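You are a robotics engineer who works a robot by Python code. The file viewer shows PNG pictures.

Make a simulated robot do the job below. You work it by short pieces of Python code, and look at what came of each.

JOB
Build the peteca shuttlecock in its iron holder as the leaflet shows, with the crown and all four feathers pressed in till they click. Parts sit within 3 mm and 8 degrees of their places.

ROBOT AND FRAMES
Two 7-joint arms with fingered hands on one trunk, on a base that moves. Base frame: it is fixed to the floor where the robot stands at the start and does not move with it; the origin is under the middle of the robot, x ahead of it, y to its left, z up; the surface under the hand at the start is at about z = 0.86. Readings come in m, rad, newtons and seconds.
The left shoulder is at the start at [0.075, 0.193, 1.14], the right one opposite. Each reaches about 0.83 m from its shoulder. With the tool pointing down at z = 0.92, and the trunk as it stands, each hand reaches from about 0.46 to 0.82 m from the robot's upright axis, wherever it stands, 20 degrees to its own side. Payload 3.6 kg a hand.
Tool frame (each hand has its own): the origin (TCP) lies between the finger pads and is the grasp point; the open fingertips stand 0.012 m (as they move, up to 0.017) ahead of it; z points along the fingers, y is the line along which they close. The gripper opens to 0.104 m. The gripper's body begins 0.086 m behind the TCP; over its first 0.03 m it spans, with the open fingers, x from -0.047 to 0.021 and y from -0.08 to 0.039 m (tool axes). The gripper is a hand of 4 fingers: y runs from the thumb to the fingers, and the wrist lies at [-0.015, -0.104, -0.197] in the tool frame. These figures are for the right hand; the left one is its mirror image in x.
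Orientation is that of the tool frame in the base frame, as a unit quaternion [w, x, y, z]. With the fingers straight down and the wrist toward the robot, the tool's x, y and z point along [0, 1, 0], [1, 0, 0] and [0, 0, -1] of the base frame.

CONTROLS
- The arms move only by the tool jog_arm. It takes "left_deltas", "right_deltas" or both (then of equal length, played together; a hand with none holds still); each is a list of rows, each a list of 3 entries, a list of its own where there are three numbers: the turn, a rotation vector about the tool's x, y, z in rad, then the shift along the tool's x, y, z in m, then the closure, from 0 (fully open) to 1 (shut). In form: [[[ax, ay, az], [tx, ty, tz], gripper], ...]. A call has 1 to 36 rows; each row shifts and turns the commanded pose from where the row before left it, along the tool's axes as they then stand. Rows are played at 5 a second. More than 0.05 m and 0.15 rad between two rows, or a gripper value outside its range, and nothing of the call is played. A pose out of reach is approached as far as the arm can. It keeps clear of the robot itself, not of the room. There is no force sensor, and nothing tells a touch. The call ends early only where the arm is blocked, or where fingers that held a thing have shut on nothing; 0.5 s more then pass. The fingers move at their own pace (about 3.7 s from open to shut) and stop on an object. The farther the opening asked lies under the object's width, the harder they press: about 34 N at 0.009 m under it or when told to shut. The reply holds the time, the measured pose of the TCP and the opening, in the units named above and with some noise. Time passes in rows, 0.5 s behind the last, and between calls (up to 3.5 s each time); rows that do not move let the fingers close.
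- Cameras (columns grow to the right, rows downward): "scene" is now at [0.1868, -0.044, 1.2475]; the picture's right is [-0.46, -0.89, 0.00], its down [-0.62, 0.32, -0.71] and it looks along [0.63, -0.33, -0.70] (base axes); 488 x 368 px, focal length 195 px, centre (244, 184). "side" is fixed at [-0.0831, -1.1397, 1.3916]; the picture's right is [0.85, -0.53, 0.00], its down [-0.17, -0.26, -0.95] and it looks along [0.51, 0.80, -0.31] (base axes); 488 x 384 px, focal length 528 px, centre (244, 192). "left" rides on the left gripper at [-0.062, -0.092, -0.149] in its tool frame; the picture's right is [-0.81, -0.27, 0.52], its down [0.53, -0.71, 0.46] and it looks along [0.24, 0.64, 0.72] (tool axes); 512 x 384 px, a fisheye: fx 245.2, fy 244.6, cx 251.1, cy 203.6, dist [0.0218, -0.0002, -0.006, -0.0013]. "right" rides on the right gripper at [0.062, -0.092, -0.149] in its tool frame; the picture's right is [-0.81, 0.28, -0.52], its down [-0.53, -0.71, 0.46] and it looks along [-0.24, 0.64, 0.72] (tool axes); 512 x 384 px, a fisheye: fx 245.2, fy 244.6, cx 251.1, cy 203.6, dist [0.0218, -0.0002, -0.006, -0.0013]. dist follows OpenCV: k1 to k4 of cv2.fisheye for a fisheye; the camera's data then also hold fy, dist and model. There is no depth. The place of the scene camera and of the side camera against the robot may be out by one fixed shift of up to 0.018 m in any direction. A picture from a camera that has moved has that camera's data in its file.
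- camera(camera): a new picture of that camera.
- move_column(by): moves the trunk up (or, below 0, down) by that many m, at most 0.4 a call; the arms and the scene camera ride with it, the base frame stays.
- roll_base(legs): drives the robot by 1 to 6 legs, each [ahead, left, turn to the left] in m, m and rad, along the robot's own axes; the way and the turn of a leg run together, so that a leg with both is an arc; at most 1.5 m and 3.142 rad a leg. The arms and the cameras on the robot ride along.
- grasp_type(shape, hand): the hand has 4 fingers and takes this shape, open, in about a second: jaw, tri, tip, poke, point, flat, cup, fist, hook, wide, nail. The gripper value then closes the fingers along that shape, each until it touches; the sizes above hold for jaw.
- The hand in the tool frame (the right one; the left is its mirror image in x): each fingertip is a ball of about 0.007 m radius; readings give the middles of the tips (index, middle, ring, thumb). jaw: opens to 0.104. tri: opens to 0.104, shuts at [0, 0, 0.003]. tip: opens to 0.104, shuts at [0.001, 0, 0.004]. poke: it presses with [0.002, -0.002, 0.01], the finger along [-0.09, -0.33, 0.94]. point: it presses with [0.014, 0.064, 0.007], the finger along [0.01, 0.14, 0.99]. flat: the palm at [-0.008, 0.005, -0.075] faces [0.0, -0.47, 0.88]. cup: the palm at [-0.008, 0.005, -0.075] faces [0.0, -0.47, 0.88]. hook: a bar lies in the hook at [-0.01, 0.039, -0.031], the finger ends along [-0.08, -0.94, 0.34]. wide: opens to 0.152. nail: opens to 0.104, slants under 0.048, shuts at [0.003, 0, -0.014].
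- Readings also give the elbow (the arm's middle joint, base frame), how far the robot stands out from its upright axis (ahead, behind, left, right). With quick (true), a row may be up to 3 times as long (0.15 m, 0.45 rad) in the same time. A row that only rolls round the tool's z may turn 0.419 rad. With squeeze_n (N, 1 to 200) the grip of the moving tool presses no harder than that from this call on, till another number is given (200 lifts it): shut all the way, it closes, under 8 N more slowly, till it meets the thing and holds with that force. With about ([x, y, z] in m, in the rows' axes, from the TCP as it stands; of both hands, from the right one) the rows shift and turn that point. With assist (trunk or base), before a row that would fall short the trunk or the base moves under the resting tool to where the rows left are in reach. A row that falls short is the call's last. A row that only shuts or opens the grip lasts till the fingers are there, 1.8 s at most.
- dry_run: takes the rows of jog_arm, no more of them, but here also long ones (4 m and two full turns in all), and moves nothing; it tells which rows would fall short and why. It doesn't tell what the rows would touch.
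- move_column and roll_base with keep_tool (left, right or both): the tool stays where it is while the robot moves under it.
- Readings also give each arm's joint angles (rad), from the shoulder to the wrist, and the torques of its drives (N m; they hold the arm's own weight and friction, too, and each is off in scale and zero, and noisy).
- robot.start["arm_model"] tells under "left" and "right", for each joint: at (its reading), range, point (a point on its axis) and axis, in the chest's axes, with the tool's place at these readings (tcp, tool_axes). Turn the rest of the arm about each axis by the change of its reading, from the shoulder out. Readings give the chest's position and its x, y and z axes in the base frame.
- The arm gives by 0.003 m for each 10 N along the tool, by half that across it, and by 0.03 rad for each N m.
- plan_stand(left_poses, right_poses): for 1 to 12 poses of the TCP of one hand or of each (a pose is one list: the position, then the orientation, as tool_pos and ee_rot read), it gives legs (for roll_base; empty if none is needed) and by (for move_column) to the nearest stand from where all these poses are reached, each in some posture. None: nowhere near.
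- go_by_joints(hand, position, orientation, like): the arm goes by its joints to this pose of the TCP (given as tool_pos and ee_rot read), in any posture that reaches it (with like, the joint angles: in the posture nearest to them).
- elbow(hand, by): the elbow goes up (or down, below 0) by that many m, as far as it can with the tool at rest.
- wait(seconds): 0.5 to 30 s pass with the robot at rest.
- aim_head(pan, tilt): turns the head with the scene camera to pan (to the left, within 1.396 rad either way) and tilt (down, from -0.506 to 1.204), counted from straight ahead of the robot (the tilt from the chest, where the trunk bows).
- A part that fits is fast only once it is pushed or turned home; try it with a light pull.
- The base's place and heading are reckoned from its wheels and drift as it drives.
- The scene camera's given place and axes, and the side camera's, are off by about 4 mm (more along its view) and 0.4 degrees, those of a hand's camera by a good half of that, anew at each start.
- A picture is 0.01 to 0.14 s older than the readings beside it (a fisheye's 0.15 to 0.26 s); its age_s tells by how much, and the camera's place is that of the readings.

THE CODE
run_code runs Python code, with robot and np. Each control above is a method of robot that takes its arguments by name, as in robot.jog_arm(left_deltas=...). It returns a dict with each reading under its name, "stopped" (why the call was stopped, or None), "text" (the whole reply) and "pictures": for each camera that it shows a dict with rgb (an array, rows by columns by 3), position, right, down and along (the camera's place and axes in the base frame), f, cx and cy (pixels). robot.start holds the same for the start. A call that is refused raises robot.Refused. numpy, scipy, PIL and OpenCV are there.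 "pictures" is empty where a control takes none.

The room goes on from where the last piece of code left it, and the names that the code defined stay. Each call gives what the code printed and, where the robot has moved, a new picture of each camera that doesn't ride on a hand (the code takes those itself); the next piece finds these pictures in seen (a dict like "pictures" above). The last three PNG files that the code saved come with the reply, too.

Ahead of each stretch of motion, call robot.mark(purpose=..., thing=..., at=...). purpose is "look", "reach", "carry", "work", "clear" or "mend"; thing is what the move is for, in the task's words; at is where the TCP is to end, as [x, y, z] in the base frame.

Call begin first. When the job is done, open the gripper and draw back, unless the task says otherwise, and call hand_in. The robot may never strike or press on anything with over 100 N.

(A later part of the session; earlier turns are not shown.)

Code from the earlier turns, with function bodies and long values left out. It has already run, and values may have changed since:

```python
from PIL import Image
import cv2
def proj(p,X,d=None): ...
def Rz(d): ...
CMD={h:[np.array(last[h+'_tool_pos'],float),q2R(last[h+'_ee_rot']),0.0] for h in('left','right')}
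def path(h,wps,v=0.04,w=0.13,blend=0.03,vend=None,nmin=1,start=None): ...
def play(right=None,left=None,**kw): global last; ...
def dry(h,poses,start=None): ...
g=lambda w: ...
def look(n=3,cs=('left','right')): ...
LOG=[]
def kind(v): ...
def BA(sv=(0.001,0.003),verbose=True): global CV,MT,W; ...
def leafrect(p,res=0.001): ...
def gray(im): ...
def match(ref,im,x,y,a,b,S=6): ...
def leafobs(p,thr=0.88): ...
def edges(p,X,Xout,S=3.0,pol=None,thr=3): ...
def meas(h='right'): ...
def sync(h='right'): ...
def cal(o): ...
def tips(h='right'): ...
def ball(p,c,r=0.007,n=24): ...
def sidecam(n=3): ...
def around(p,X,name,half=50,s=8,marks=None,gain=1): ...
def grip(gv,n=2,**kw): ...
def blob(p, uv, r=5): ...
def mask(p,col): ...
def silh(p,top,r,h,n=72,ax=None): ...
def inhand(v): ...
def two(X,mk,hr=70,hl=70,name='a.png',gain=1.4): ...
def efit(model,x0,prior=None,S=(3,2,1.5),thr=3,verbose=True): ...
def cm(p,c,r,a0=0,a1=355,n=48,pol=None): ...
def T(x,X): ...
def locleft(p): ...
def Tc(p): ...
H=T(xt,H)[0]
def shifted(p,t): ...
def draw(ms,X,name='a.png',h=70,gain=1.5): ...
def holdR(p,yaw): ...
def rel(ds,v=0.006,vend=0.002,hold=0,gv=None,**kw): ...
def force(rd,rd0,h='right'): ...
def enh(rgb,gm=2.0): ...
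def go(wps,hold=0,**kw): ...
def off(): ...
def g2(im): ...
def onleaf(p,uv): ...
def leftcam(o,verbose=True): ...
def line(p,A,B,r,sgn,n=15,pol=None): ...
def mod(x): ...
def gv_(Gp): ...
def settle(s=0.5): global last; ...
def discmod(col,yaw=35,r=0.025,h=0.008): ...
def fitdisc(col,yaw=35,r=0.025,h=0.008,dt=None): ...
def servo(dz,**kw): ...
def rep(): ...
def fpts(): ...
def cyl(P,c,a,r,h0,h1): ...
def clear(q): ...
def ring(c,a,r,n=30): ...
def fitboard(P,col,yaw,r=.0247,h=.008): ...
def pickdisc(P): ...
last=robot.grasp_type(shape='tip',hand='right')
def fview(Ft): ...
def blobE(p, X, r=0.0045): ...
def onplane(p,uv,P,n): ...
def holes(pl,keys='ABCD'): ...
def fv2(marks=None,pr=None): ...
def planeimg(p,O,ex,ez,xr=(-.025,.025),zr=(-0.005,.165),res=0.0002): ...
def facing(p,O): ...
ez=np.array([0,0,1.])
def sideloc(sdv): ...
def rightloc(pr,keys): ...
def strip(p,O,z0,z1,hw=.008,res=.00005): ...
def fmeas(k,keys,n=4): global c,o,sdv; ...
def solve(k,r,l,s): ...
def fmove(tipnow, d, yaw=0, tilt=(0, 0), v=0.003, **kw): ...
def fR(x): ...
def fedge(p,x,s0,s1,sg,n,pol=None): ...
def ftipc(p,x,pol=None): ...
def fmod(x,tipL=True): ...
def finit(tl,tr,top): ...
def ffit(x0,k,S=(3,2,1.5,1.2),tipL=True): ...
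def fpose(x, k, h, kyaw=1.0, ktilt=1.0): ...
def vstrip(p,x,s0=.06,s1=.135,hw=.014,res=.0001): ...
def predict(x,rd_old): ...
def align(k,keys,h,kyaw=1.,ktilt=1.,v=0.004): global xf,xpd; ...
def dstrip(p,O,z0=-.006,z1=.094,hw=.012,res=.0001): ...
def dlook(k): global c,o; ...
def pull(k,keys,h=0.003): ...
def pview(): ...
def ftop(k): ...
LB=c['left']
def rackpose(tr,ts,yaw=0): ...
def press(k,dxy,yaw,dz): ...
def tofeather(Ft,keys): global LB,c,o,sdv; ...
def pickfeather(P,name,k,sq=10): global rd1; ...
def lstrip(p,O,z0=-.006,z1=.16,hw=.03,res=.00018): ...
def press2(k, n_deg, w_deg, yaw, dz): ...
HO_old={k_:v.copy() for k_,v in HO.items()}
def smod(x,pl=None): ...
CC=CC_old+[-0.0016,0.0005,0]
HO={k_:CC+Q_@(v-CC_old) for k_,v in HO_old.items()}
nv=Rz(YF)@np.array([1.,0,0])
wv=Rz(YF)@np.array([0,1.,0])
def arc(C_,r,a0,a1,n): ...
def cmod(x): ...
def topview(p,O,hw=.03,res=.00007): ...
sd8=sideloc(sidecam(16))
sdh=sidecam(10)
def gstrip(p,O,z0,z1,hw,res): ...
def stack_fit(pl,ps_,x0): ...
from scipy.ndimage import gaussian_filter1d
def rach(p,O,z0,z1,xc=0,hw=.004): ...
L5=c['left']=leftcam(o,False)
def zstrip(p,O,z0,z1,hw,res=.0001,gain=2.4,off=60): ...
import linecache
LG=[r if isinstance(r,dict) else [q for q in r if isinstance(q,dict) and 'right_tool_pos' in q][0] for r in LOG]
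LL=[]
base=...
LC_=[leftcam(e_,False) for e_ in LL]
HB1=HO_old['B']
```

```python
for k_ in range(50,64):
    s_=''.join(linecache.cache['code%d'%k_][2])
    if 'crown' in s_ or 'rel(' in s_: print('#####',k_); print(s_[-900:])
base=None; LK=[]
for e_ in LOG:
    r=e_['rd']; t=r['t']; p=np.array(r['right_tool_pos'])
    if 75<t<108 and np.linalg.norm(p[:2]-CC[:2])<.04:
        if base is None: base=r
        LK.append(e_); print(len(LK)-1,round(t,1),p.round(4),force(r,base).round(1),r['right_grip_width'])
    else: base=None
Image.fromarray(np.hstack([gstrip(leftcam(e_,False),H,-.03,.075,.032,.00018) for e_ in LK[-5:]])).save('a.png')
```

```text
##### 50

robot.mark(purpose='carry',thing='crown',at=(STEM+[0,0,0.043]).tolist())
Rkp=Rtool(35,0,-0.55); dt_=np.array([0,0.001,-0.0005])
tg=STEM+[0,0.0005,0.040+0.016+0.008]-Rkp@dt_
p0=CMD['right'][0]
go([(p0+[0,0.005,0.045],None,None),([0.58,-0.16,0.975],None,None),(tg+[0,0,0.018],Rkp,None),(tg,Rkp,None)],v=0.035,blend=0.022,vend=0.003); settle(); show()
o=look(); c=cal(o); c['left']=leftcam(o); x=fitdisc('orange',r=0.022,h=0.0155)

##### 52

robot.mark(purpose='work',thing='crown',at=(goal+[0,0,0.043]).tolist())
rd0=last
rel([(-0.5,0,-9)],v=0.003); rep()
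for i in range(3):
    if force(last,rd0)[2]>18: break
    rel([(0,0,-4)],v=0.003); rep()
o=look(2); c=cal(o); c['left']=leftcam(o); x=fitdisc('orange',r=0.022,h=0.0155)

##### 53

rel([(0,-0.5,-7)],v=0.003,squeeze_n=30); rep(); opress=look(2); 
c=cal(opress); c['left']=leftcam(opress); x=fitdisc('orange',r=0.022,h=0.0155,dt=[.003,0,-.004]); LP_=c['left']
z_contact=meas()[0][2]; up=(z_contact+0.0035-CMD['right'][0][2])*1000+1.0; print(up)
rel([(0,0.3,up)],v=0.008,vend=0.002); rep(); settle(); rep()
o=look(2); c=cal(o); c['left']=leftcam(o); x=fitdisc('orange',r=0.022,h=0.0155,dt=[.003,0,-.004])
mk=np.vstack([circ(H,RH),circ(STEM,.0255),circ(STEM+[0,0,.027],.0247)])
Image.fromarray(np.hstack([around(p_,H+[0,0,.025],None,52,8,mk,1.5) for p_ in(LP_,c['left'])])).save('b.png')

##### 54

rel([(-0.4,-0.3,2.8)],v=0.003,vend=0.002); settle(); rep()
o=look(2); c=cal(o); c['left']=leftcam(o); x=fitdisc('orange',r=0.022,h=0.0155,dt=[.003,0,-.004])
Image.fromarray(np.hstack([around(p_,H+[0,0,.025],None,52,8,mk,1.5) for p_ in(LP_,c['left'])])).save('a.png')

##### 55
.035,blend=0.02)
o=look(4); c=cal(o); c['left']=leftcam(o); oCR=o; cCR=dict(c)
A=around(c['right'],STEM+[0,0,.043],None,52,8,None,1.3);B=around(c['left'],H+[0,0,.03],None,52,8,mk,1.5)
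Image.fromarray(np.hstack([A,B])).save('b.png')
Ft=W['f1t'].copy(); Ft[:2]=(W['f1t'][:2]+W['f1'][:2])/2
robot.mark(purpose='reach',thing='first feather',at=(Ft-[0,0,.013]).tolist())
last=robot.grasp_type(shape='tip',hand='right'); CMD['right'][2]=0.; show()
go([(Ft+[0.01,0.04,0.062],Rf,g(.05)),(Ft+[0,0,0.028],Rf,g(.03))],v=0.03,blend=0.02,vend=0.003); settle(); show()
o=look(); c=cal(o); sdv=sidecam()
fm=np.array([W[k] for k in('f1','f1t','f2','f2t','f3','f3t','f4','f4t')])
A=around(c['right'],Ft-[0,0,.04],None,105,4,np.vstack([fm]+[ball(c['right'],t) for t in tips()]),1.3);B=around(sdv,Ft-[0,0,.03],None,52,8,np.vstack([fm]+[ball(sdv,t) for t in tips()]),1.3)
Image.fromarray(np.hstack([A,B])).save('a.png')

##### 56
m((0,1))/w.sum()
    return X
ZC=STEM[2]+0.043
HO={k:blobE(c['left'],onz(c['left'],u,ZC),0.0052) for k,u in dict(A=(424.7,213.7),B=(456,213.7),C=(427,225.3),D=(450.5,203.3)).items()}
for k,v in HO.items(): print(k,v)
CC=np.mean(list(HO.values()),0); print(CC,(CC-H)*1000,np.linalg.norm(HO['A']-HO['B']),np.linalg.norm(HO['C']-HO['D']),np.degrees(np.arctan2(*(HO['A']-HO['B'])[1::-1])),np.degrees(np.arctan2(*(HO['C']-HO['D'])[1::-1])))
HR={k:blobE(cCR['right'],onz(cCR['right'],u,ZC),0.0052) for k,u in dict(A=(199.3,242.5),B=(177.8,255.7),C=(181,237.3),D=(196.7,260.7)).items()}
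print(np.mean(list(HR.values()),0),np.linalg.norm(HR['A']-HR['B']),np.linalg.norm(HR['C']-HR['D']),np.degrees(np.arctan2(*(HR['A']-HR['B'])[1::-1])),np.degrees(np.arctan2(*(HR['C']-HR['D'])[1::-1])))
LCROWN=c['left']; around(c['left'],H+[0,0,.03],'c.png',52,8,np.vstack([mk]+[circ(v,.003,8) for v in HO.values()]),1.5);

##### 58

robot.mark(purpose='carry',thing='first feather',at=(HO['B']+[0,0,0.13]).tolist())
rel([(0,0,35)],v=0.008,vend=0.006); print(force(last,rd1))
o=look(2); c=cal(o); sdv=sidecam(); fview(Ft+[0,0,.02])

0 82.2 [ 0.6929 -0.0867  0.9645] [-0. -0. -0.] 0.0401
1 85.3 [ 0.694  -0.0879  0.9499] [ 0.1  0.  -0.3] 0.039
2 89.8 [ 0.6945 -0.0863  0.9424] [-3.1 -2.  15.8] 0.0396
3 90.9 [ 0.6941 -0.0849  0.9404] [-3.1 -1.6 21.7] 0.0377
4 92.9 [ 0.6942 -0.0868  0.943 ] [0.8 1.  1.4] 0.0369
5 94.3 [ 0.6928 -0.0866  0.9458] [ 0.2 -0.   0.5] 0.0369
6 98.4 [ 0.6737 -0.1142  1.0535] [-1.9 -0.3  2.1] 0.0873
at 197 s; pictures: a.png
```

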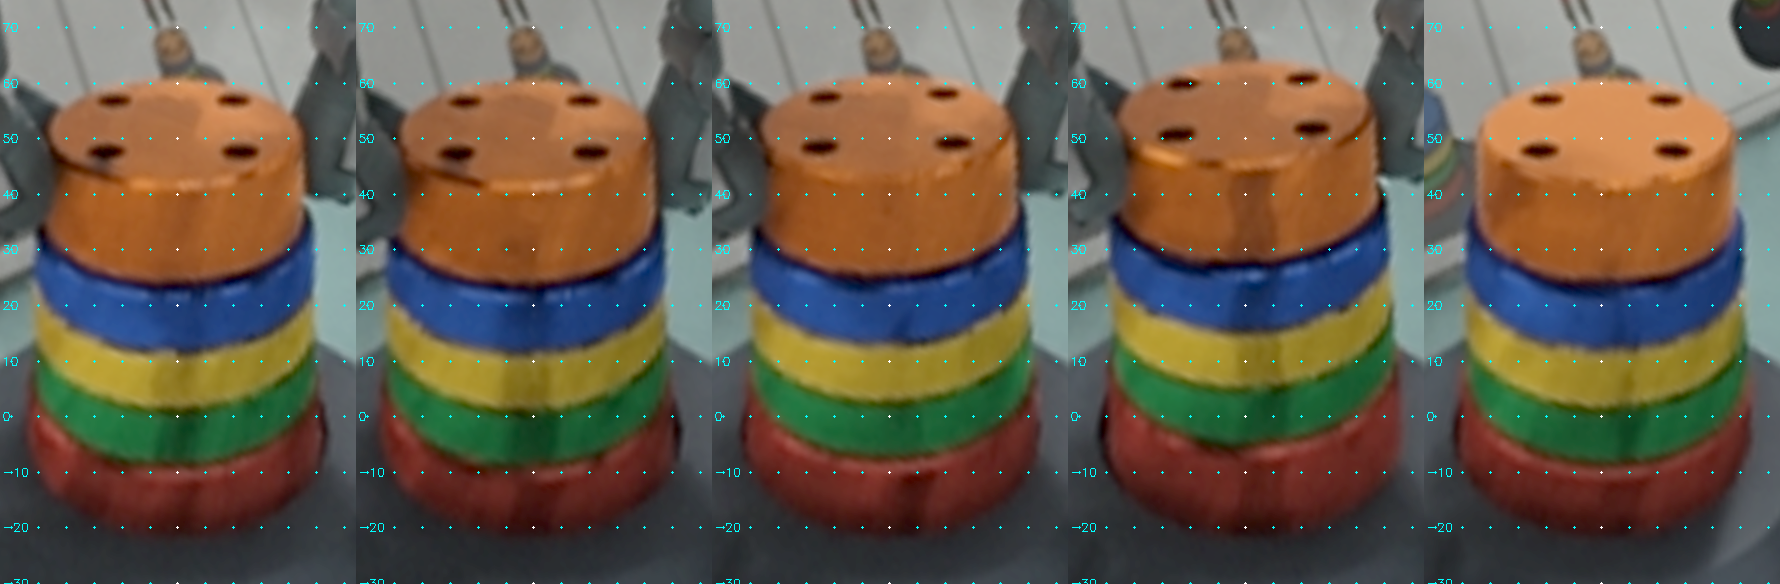

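```python
def samp(p,O,xs_,zs):
    ex=facing(p,O); a,b=np.meshgrid(xs_,zs); X=O+a[...,None]*ex+b[...,None]*ez
    uv=proj(p,X.reshape(-1,3)).reshape(*a.shape,2).astype(np.float32); return cv2.remap(p['rgb'].astype(np.float32),uv[...,0],uv[...,1],cv2.INTER_CUBIC)
def redge(p,O):
    x0_,an=rach(p,O,.05,.118,.0015); zs=np.arange(.043,.0505,.001); xs_=np.arange(.002,.011,.00002)
    im=samp(p,O,xs_,zs).mean(2); d=gaussian_filter1d(im,15,axis=1,order=1,mode='nearest'); return xs_[d.argmin(1)]*1000-(x0_+np.radians(an)*zs*1000),x0_,an
def crownz(p,O):
    zs=np.arange(.006,.018,.00002); im=samp(p,O,np.arange(-.012,-.006,.0005),zs); q=(im[...,0]-im[...,2]).mean(1); d=gaussian_filter1d(q,20,order=1,mode='nearest'); z1=zs[d.argmin()]
    zs=np.arange(-.042,-.025,.00002); im=samp(p,O,np.arange(-.014,-.004,.0005),zs); q=(im[...,0]-im[...,2]).mean(1); d=gaussian_filter1d(q,20,order=1,mode='nearest'); return z1*1000,zs[d.argmin()]*1000
for i in (5,6,7,8,9,10,11,12,13,14,15,16,17,18):
    e_,x0_,an=redge(LC_[i],HB1); print(i,'edge',e_.round(2),'mean',e_.mean().round(2),'rach',round(x0_,2),round(an,2),'crown',np.round(crownz(LC_[i],HB1),2))
Image.fromarray(np.hstack([zstrip(LC_[i],HB1+0.0015*facing(LB,HB1),.025,.065,.008,.00006,2.2,50) for i in (6,7,8,9,10,11)])).save('a.png')
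Image.fromarray(np.hstack([zstrip(LC_[i],HB1-0.002*facing(LB,HB1),.115,.16,.009,.00006,1.7,10) for i in (6,7,8,9,10,11)])).save('b.png')
```

```text
5 edge [4.08 3.55 3.06 2.6  2.15 1.96 2.05 2.37] mean 2.73 rach 2.98 -0.75 crown [ 11.84 -34.2 ]
6 edge [4.2  3.67 3.24 3.25 3.43 3.56 3.85 3.94] mean 3.64 rach 2.91 -0.42 crown [ 11.94 -34.2 ]
7 edge [4.16 3.65 3.22 3.16 3.51 3.86 3.94 4.29] mean 3.72 rach 2.88 -0.43 crown [ 11.64 -34.48]
8 edge [4.74 4.18 3.78 3.53 3.97 3.97 4.38 4.72] mean 4.16 rach 2.16 -0.18 crown [ 11.54 -34.56]
9 edge [4.75 4.22 3.77 3.42 3.29 3.64 4.11 4.2 ] mean 3.93 rach 2.15 -0.59 crown [ 11.78 -34.04]
10 edge [4.81 4.27 3.8  3.33 3.06 2.96 3.25 3.32] mean 3.6 rach 2.21 -0.73 crown [ 13.3  -31.96]
11 edge [5.26 4.78 4.32 4.07 4.37 4.35 4.7  4.78] mean 4.58 rach 1.41 0.21 crown [ 11.94 -34.74]
12 edge [4.14 3.61 3.24 3.27 3.4  3.67 3.92 3.99] mean 3.65 rach 2.84 -0.56 crown [ 11.52 -35.14]
13 edge [5.31 4.71 4.25 3.89 3.62 3.8  3.92 4.28] mean 4.22 rach 2.31 -1.22 crown [ 11.08 -35.02]
14 edge [5.7  5.23 4.7  4.26 3.85 3.42 3.05 2.91] mean 4.14 rach 1.73 -0.71 crown [ 15.12 -29.98]
15 edge [5.4  4.84 4.35 3.96 3.65 3.65 3.94 4.15] mean 4.24 rach 1.54 -0.43 crown [ 11.86 -33.82]
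16 edge [5.39 4.8  4.31 3.88 3.53 3.42 3.73 4.16] mean 4.15 rach 1.94 -0.54 crown [ 12.18 -33.68]
17 edge [5.81 5.22 4.7  4.31 4.02 3.98 4.17 4.52] mean 4.59 rach 1.16 -0.38 crown [ 11.44 -34.24]
18 edge [5.27 4.75 4.28 3.82 3.47 3.19 3.11 3.32] mean 3.9 rach 2.31 -1.39 crown [ 14.78 -29.8 ]
at 197 s; pictures: a.png, b.png
```

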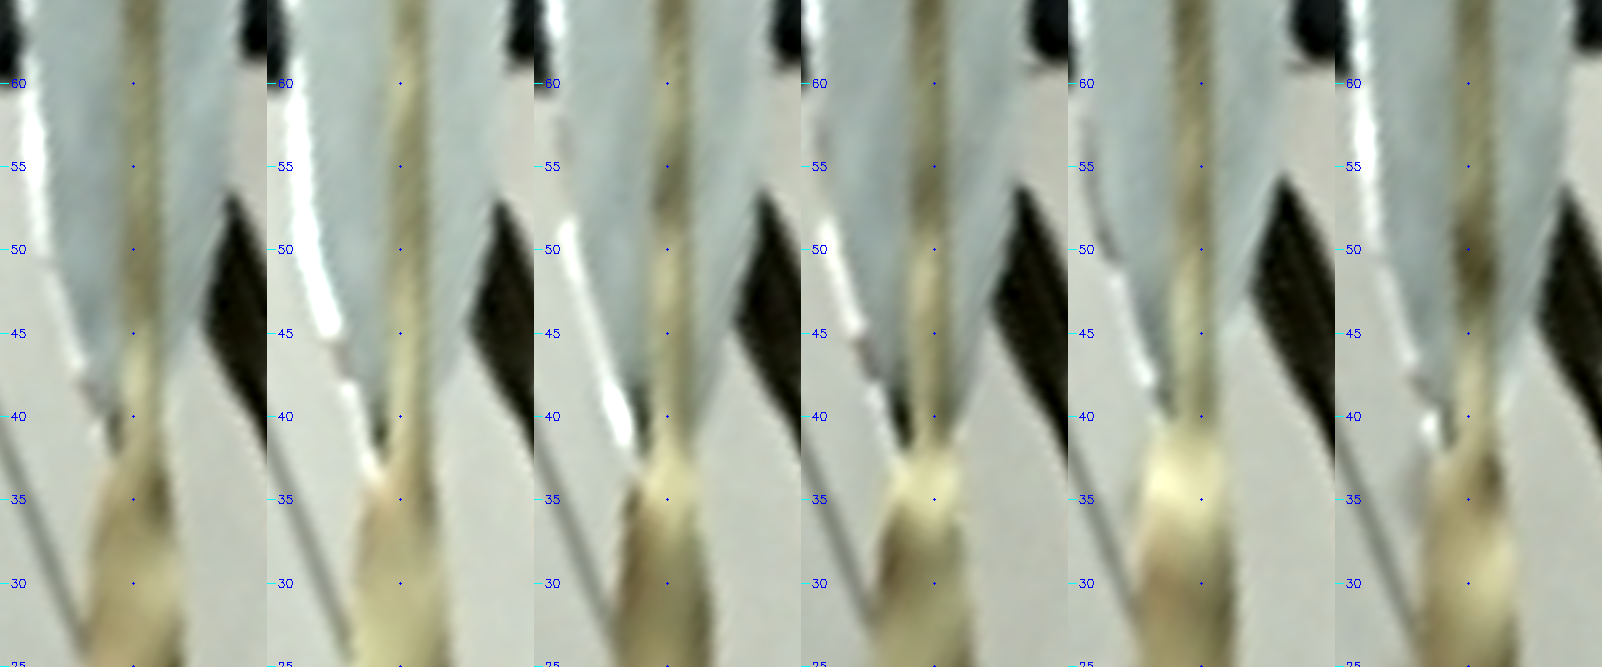

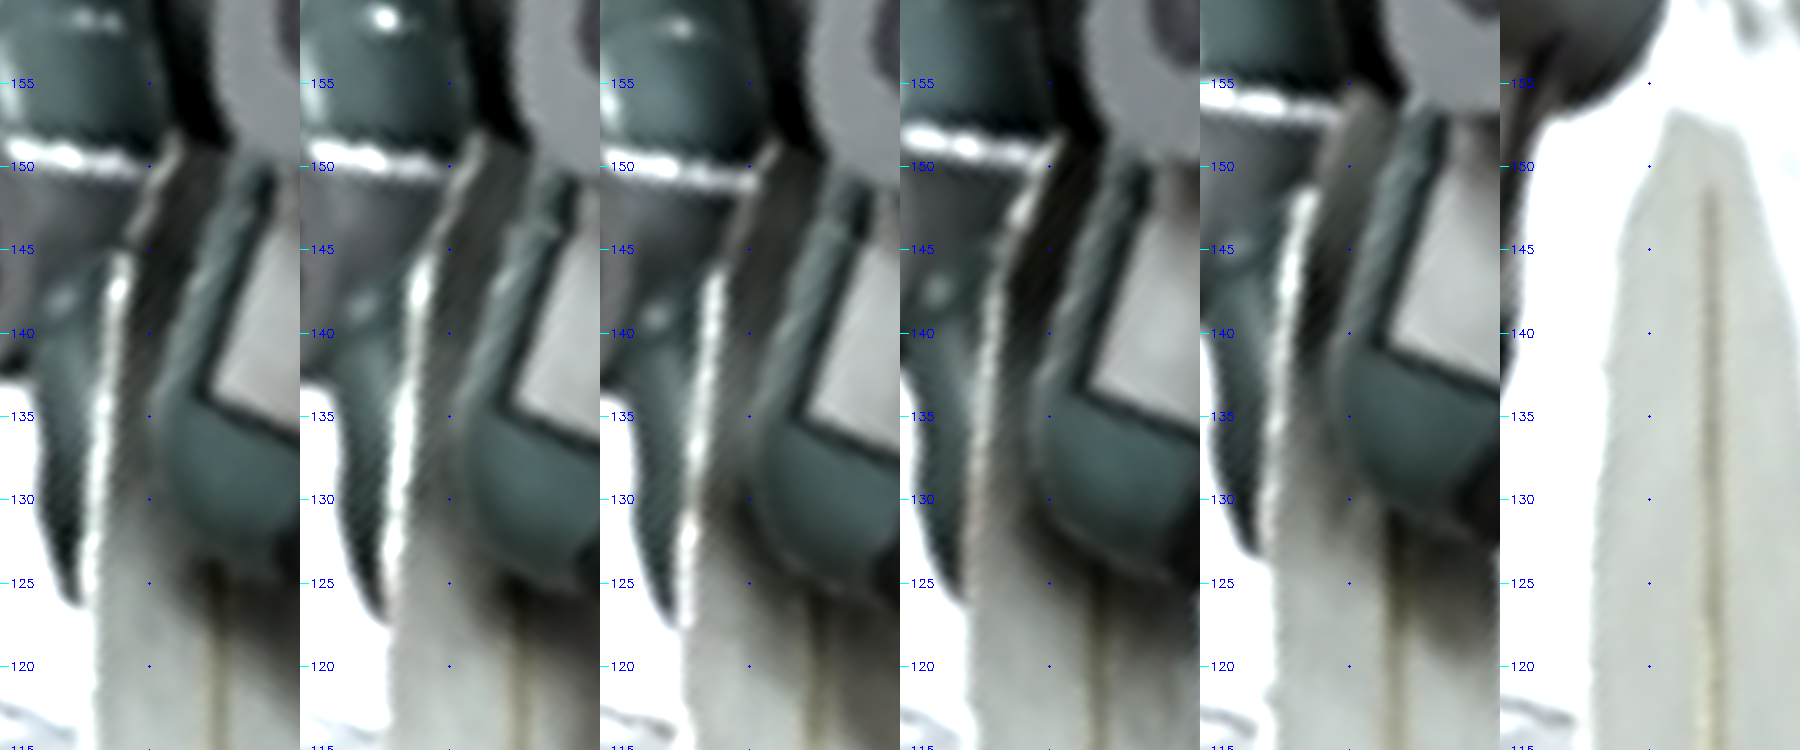

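```python
rel([(-0.5,-0.3,-4.3)],v=0.003,vend=0.002); rep()
p,R,_=CMD['right']
robot.mark(purpose='clear',thing='fourth feather',at=(p+0.012*wv+[0,0,.06]).tolist())
play(right=[(p+s*wv/1000,R,g(.018)) for s in(0.1,0.6,1.6,2.8,3.8)])
o=look(4); c=cal(o); c['left']=leftcam(o); L6=c['left']; sd6=shifted(sidecam(8),facing(sdh,CC)*0.00045)
Image.fromarray(np.hstack([lstrip(p__,CC,-.07,.17,.04,.00025) for p__ in (LB,L5,L6,sd6)])).save('c.png')
Image.fromarray(np.hstack([around(L6,CC+[0,0,.14],None,45,10,None,1.5),around(c['right'],CC+[0,0,.13],None,45,10,None,1.5)])).save('a.png')
print(CMD['left'],robot.start['left_tool_pos'],robot.start['right_tool_pos'])
```

```text
right t 198.3 stop None pos [ 0.6958 -0.0686  1.0756] err mm [-0.3  2.1  0.8] rot err deg [-0.13 -0.18  0.13] w 0.0003
  tips [[0.0021, 0.0047, 0.003], [-0.0089, -0.0025, -0.0581], [-0.0251, -0.0046, -0.0655], [0.001, -0.0069, 0.0027]] 
  q [-0.396  2.452  1.011  1.637  1.326 -1.253  1.422] tau [11.01  3.14  6.04 -2.76 -0.56 -0.05  0.05]
rel to goal mm [ -1.7  -3.6 -20.3] F [1.6 0.3 0.4]
right t 200.8 stop None pos [ 0.6979 -0.0649  1.0742] err mm [ 1.2  2.  -0.6] rot err deg [-0.13 -0.18  0.13] w 0.0166
  tips [[0.0003, 0.0162, 0.004], [-0.009, -0.0046, -0.045], [-0.0254, -0.0066, -0.0555], [-0.0007, -0.0168, 0.0026]] 
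  q [-0.4    2.463  1.011  1.628  1.328 -1.251  1.426] tau [10.43  3.22  5.98 -2.78 -0.47  0.06  0.05]
left cam 12 [ 0.53  0.53 -0.43  0.42  0.89 -1.37] med 0.044000000000000004
[array([0.7762, 0.0222, 0.9895]), array([[ 0.5794,  0.5734,  0.5793],
       [ 0.8105, -0.3304, -0.4836],
       [-0.0859,  0.7497, -0.6562]]), 0.0] [0.5461, 0.0002, 1.1385] [0.37, -0.3839, 1.1131]
at 201 s; pictures: scene, side, c.png, a.png
```

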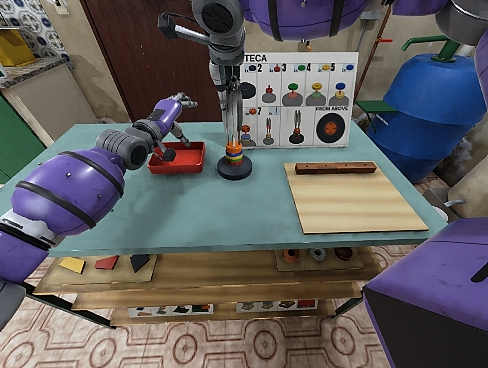

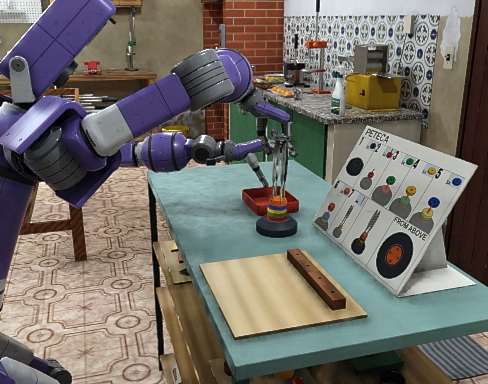

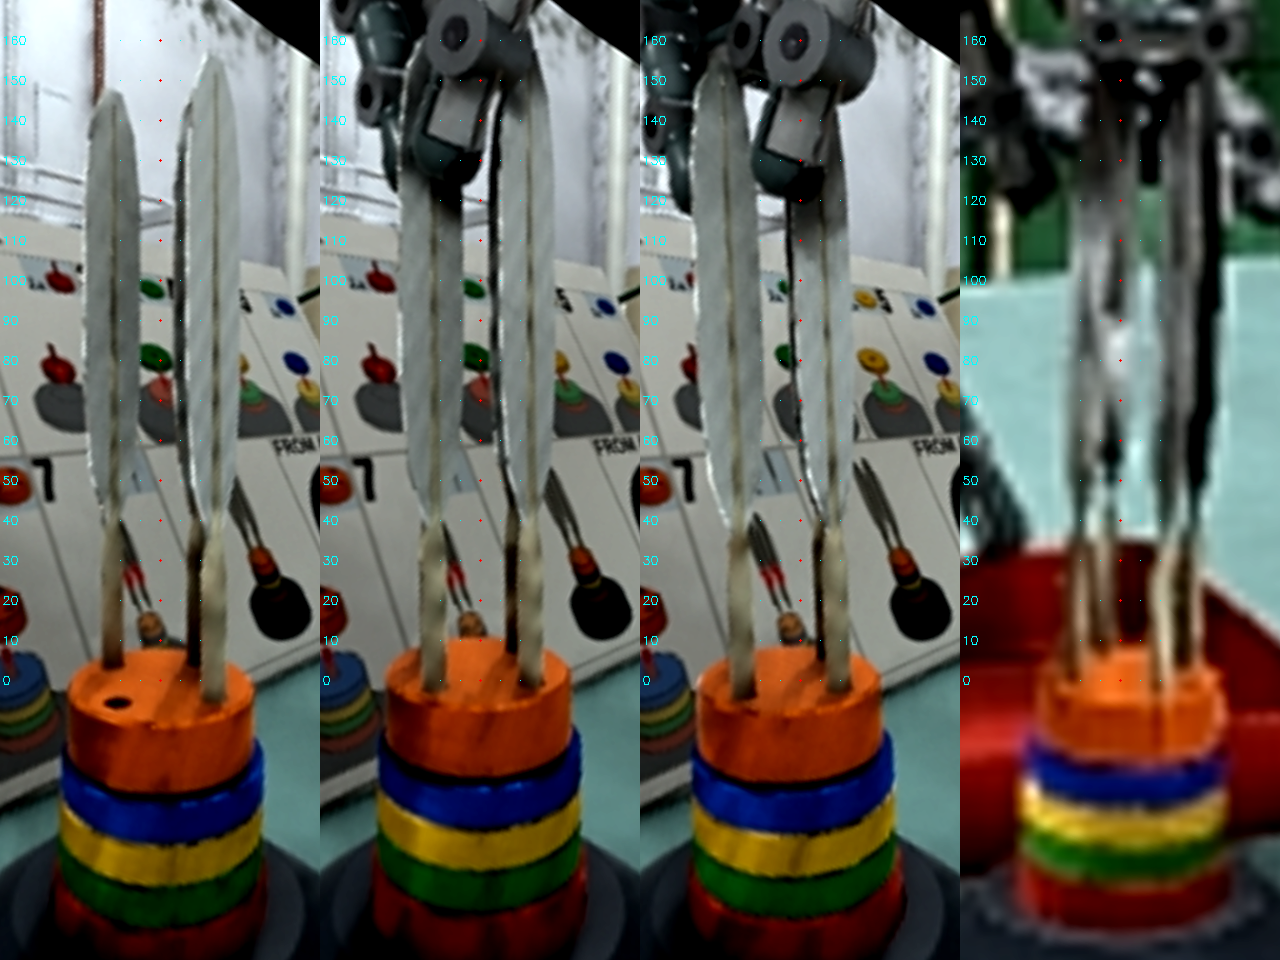

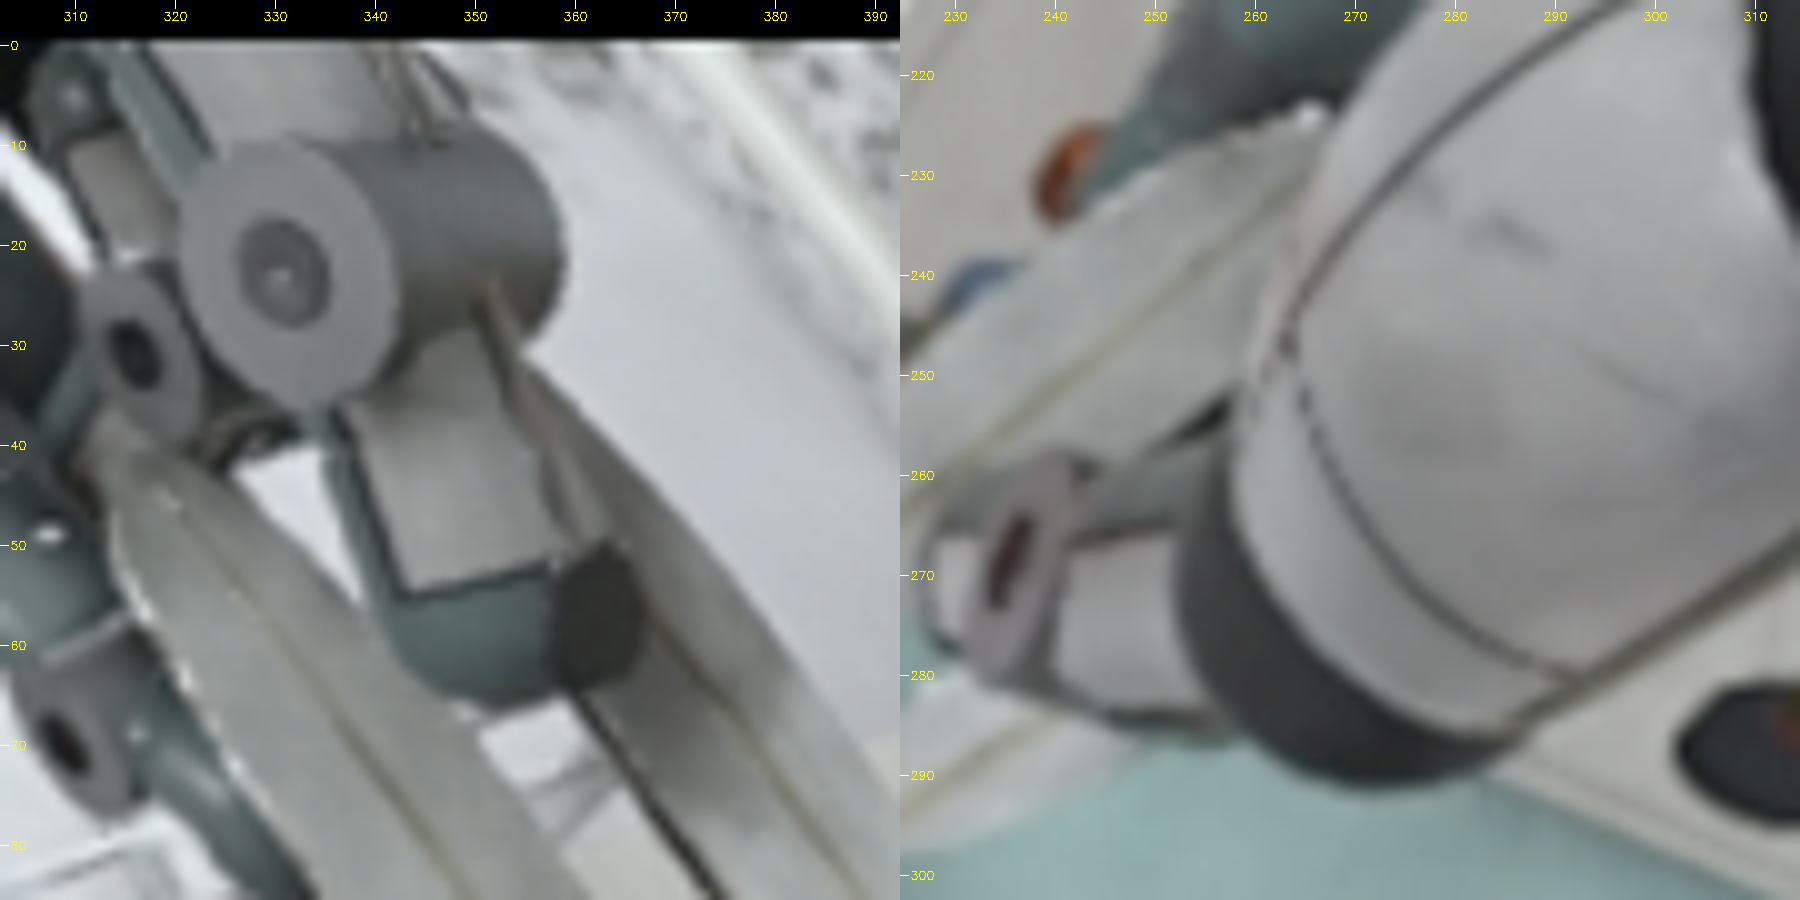

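```python
p,R,_=CMD['right']
pe=np.array([0.58,-0.28,1.15])
robot.mark(purpose='clear',thing='shuttlecock',at=pe.tolist())
ps=path('right',[(p+0.003*wv-0.003*nv+[0,0,.012],None,None),(p+0.003*wv-0.003*nv+[0,0,.04],None,None)],v=0.007,vend=0.007,blend=0.004)
ps+=path('right',[(p-0.005*nv+[0,0,.085],None,None),(p+[-.03,-.05,.09],None,g(.04)),(pe,None,0.0)],v=0.03,blend=0.02,vend=0.004,start=ps[-1])
print(len(ps),dry('right',ps[:36])[:60])
play(right=ps)
o=look(8); c=cal(o); c['left']=leftcam(o); L7=c['left']; sd7=shifted(sidecam(12),facing(sdh,CC)*0.00045)
Image.fromarray(np.hstack([lstrip(p__,CC,-.07,.17,.04,.00025) for p__ in (LB,L6,L7,sd7)])).save('c.png')
Image.fromarray(np.vstack([np.hstack([gstrip(p__,H,-.03,.07,.045,.00018) for p__ in r_]) for r_ in ((LB,sd8),(L7,sd7))])).save('b.png')
print('C',np.round(rach(L7,HO['C'],.045,.135,-.001),2),'B',np.round(rach(L7,HO['B'],.045,.135,-.001),2))
Image.fromarray(cv2.resize(o['right']['rgb'],None,fx=2.5,fy=2.5,interpolation=cv2.INTER_CUBIC)).save('a.png')
```

```text
20 every row is in reach
right fingertips at the last pose, as 
right t 205.3 stop None pos [ 0.5806 -0.2789  1.1496] err mm [ 0.6  1.1 -0.4] rot err deg [-0.13 -0.18  0.13] w 0.0999
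  tips [[-0.0001, 0.0559, 0.0033], [-0.0084, -0.0029, -0.0476], [-0.0254, -0.0066, -0.0555], [0.0007, -0.0586, 0.0028]] 
  q [ 0.072  1.777  0.974  1.911  1.339 -1.541  0.918] tau [ 6.42 11.72  6.74 -1.91 -0.57  0.33  0.07]
left cam 12 [ 0.27 -0.28 -0.68 -1.22  0.5   0.77] med 0.054400000000000004
C [-0.96  0.33] B [-0.47  0.2 ]
at 205 s; pictures: scene, side, c.png, b.png, a.png
```

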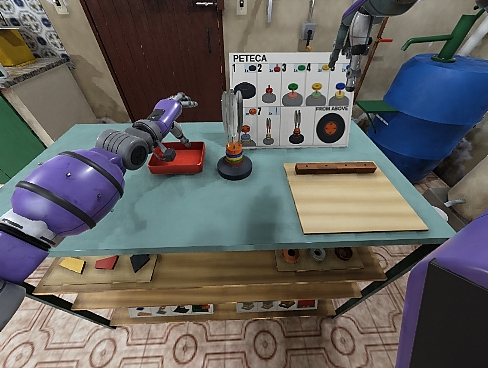

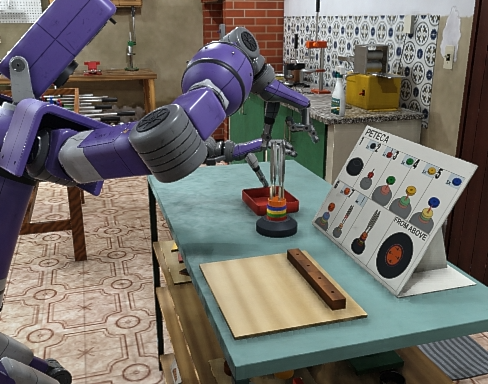

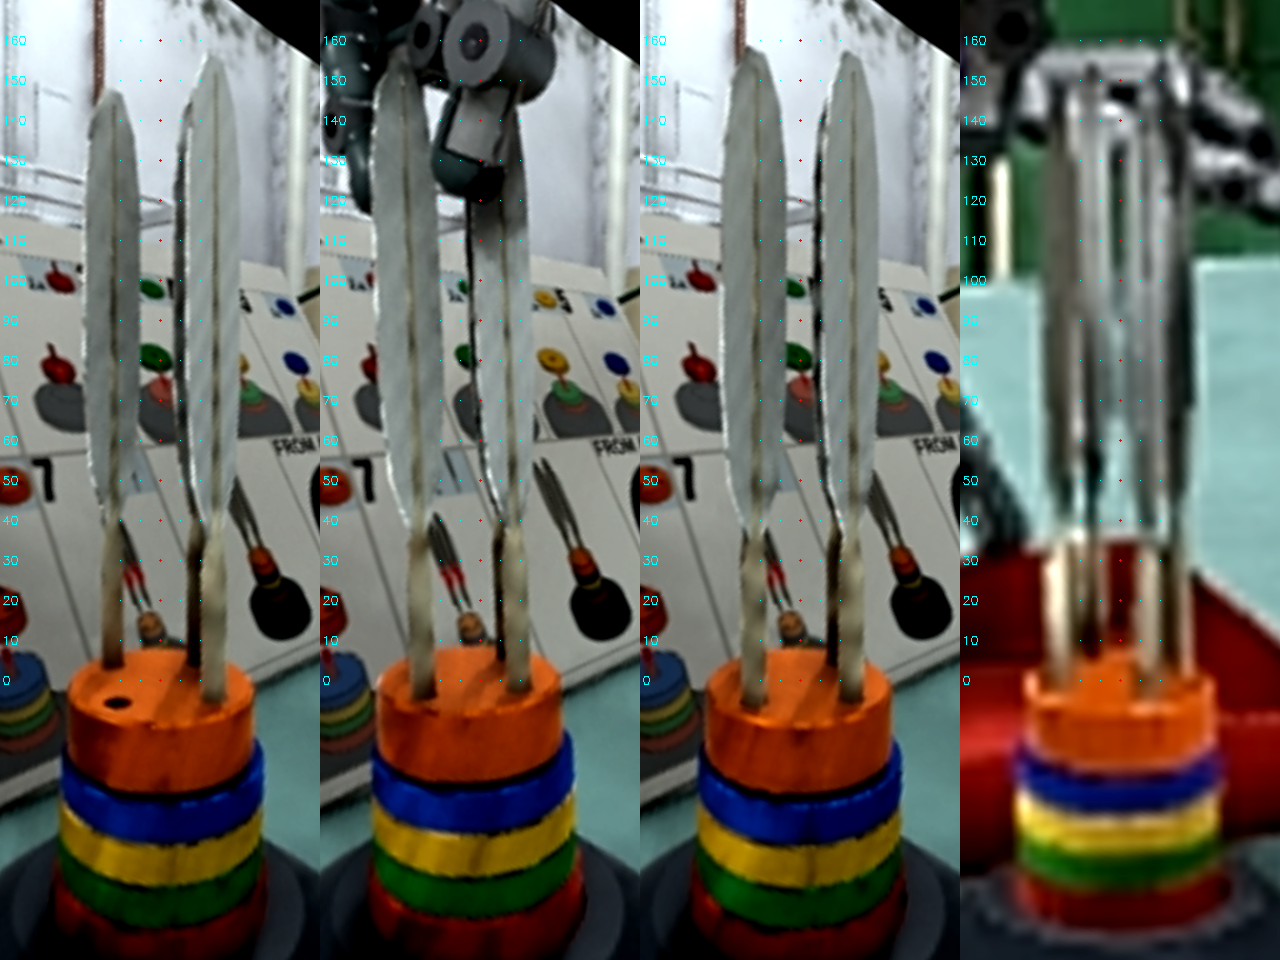

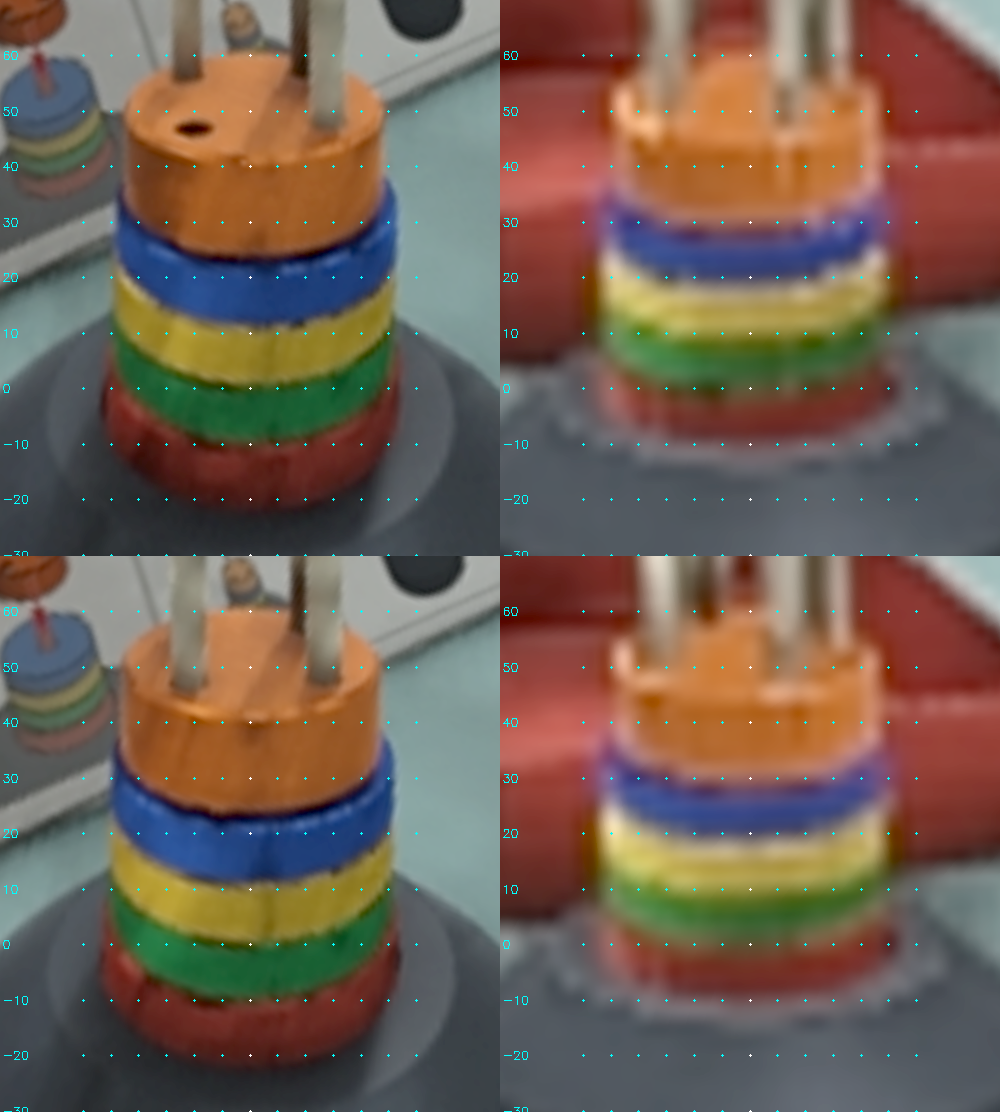

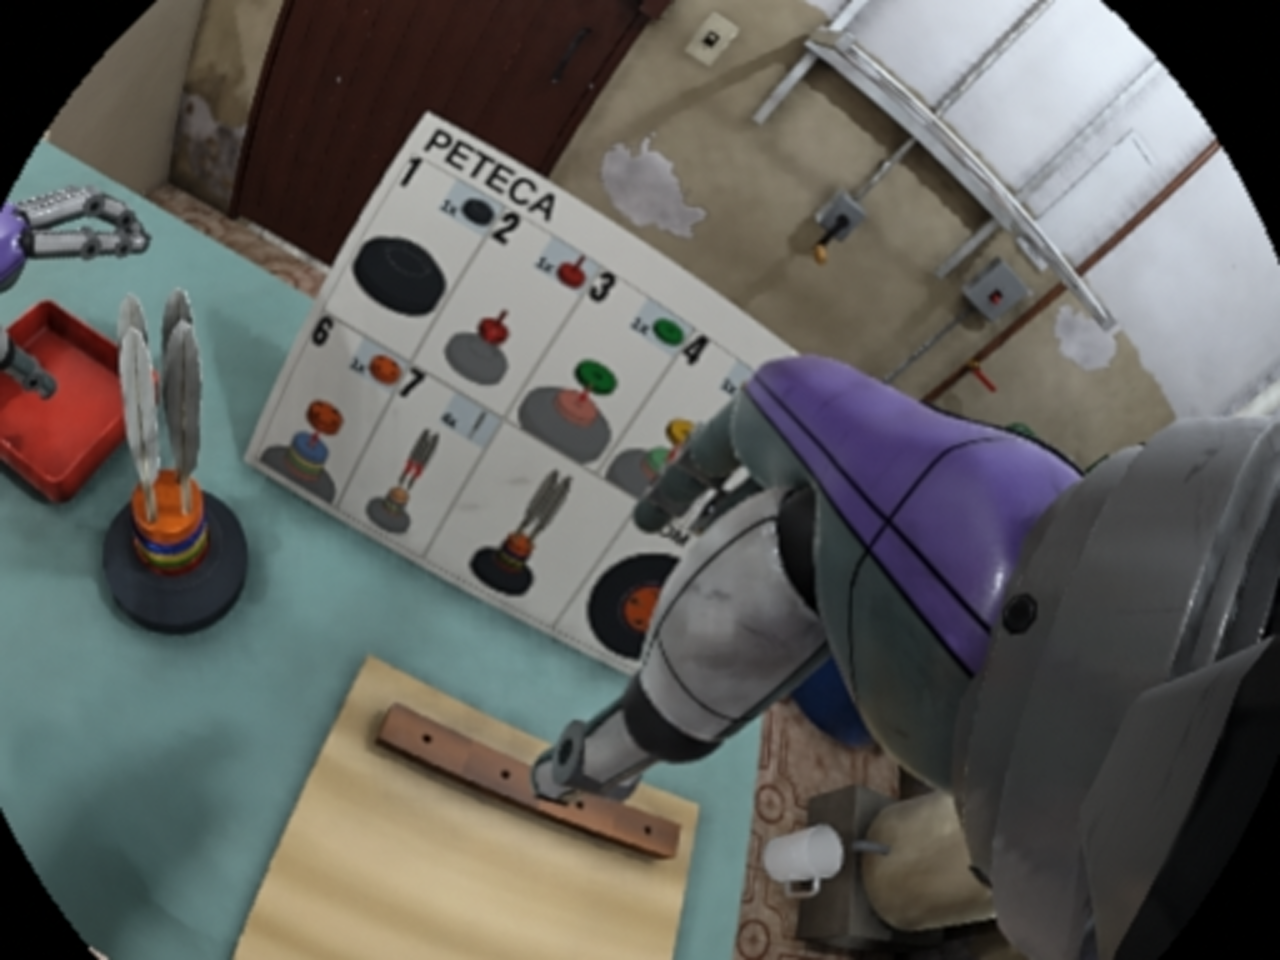

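```python
def smod2(x,pl):
    C_=CC+[x[0],x[1],0]; Q=Rz(np.degrees(x[2])); ho={k_:C_+Q@(v-CC) for k_,v in HO.items()}
    ms=[line(p__,C_-[0,0,.014],C_-[0,0,.003],.0235,s,10,[-.5,-1,0]) for s in(1,-1) for p__ in (pl,sd7)]
    for k_ in 'BC': ms+=[line(pl,ho[k_]+[0,0,.002],ho[k_]+[0,0,.008],.0029,s,8,None) for s in (1,-1)]
    ms+=[line(pl,ho['D']+[0,0,.005],ho['D']+[0,0,.02],.0029,s,8,[1,1,1]) for s in (1,-1)]
    return ms
xq=efit(lambda x:smod2(x,L7),np.zeros(3),S=(1.5,1.2)); print(xq[:2]*1000,np.degrees(xq[2]))
CF=CC+[xq[0],xq[1],0]; HF={k_:CF+Rz(np.degrees(xq[2]))@(v-CC) for k_,v in HO.items()}; print('crown - holder mm',((CF-H)*1000).round(1))
Image.fromarray(np.hstack([vstrip(L7,np.r_[HF[k_]-[0,0,.0125],0,0,0]) for k_ in 'CB']+[vstrip(LB,np.r_[HO[k_]-[0,0,.0125],0,0,0]) for k_ in 'ABD'])).save('a.png')
Image.fromarray(np.hstack([zstrip(L7,HF[k_],.125,.16,.012,.00007,1.6,20) for k_ in 'CB']+[zstrip(LB,HO[k_],.125,.16,.012,.00007,1.6,20) for k_ in 'AB'])).save('b.png')
pts=np.array([HF[k_]+[0,0,.15]+s*wv for k_ in 'ABCD' for s in(-.002,0,.002)]+[HF[k_]+[0,0,z]+s*wv for k_ in 'ABCD' for s in(-.0105,.0105) for z in (.085,.09,.095)])
Image.fromarray(np.hstack([around(c['right'],CF+[0,0,.06],None,65,8,pts,1.3),around(c['right'],CF+[0,0,.06],None,65,8,None,1.3)])).save('c.png')
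```

```text
efit [ 0.0003  0.0005 -0.0338] med px 0.1875 n 77
[0.2673 0.4504] -1.9380294051540163
crown - holder mm [-0.4  0.6 52.7]
angle -138.4 peaks mm [-13.4  -8.2  -7.   -5.8  -0.2   1.4   7.4   8.4  11.6] [ 1.7  6.6 11.   0.7  4.5  3.8  2.   1.1  2.9]
angle -145.9 peaks mm [-11.   -8.6  -6.9  -5.7   0.2   1.5   6.5   9.4] [ 2.8  8.7 13.4  0.9  3.8  4.7  0.8  2.7]
angle -138.4 peaks mm [-10.2  -8.2  -7.1  -0.5   1.1   7.    8.5] [0.8 3.1 8.6 6.3 4.4 3.5 1.1]
angle -146.3 peaks mm [-12.1  -9.1  -6.8  -5.7  -0.3   1.2   6.2   8.4] [ 2.7  8.6 18.6  4.2  9.1  7.6  1.7  2.4]
angle -145.0 peaks mm [-8.9 -6.  -3.3 -2.1  4.1  5.8  8.5 11.5] [ 2.1  8.6 17.3  4.2  8.4  6.9  0.7  2.3]
at 205 s; pictures: a.png, b.png
```

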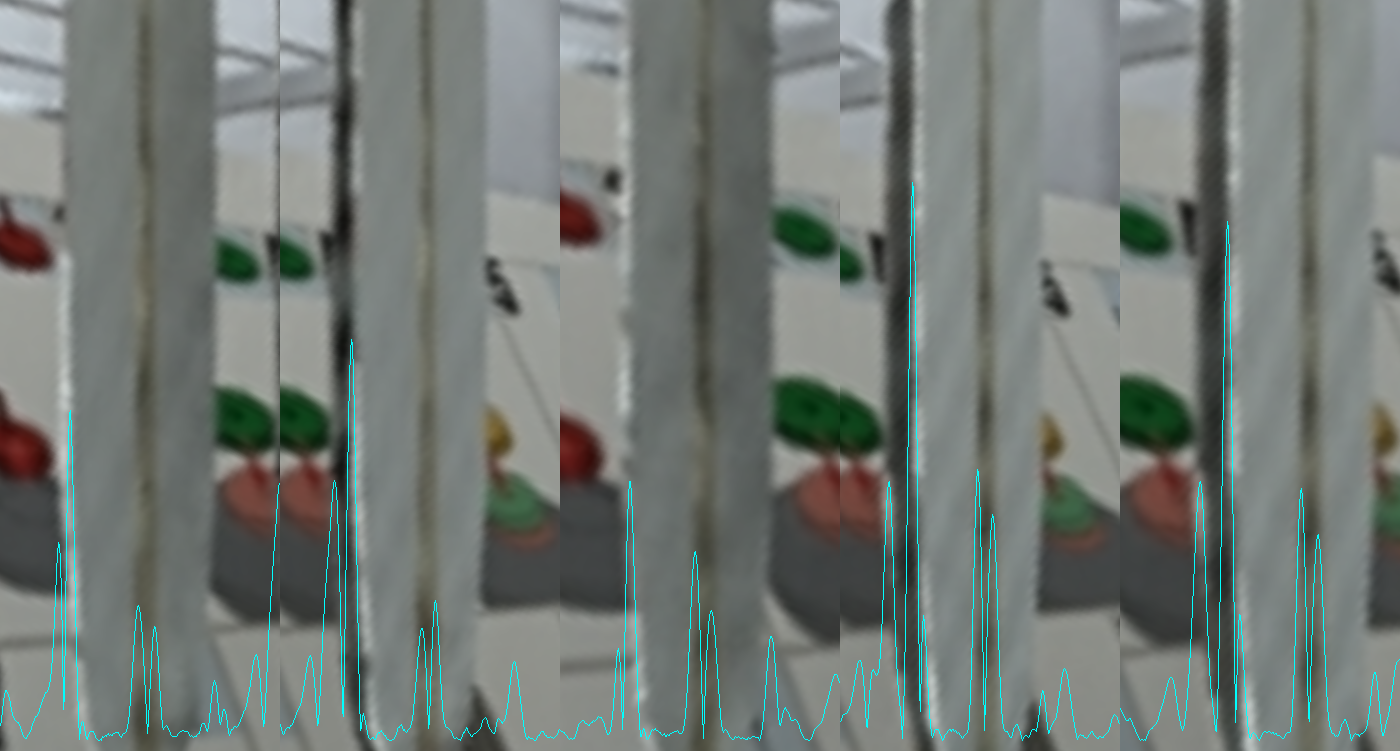

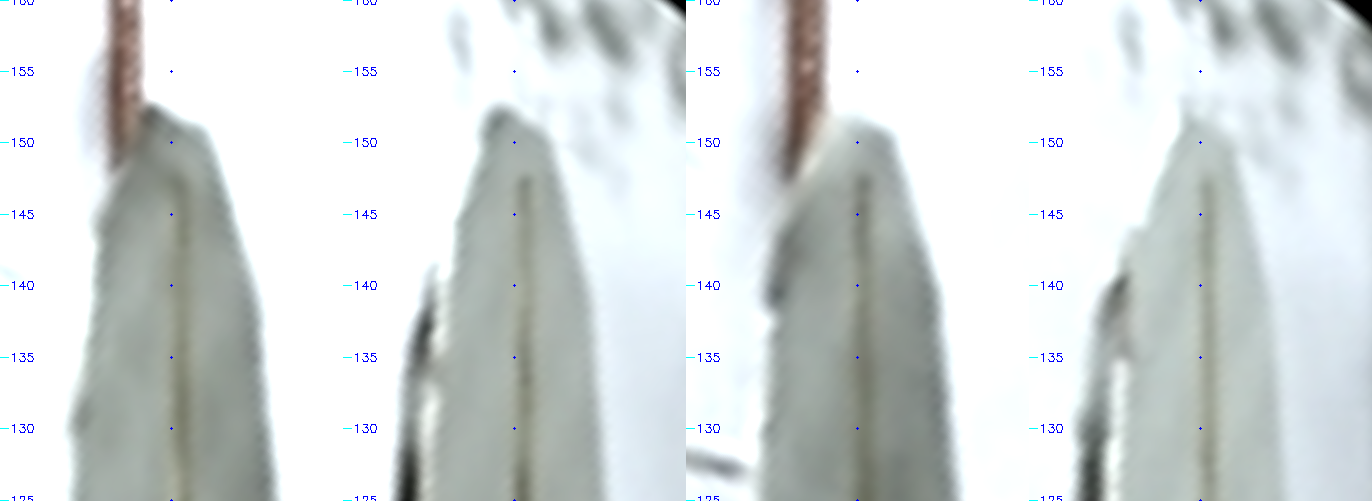

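```python
Image.fromarray(np.hstack([lstrip(c['right'],HF[k_],-.02,.17,.035,.0002) for k_ in 'DBA']+[lstrip(sd7,HF['D'],-.02,.17,.035,.0002)])).save('d.png')
pL,RL,_=CMD['left']; tl=pL+np.array(last['left_fingertips'])@RL.T
print('left tips',tl.round(3),'to axis',np.linalg.norm((tl-CF)[:,:2],axis=1).round(3))
psl=path('left',[(pL+[-0.03,0.04,0.04],None,None),(pL+[-0.11,0.10,0.08],None,None)],v=0.03,blend=0.03,vend=0.004); print(len(psl),dry('left',psl))
```

```text
left tips [[ 0.808 -0.003  1.031]
 [ 0.818  0.01   1.03 ]
 [ 0.827  0.025  1.032]
 [ 0.743  0.04   0.945]] to axis [0.141 0.157 0.173 0.134]
9 every row is in reach
left fingertips at the last pose, as now bent (base frame): [[0.699, 0.097, 1.111], [0.71, 0.11, 1.109], [0.718, 0.125, 1.111], [0.635, 0.141, 1.023]]
at 205 s; pictures: scene, side, d.png
```

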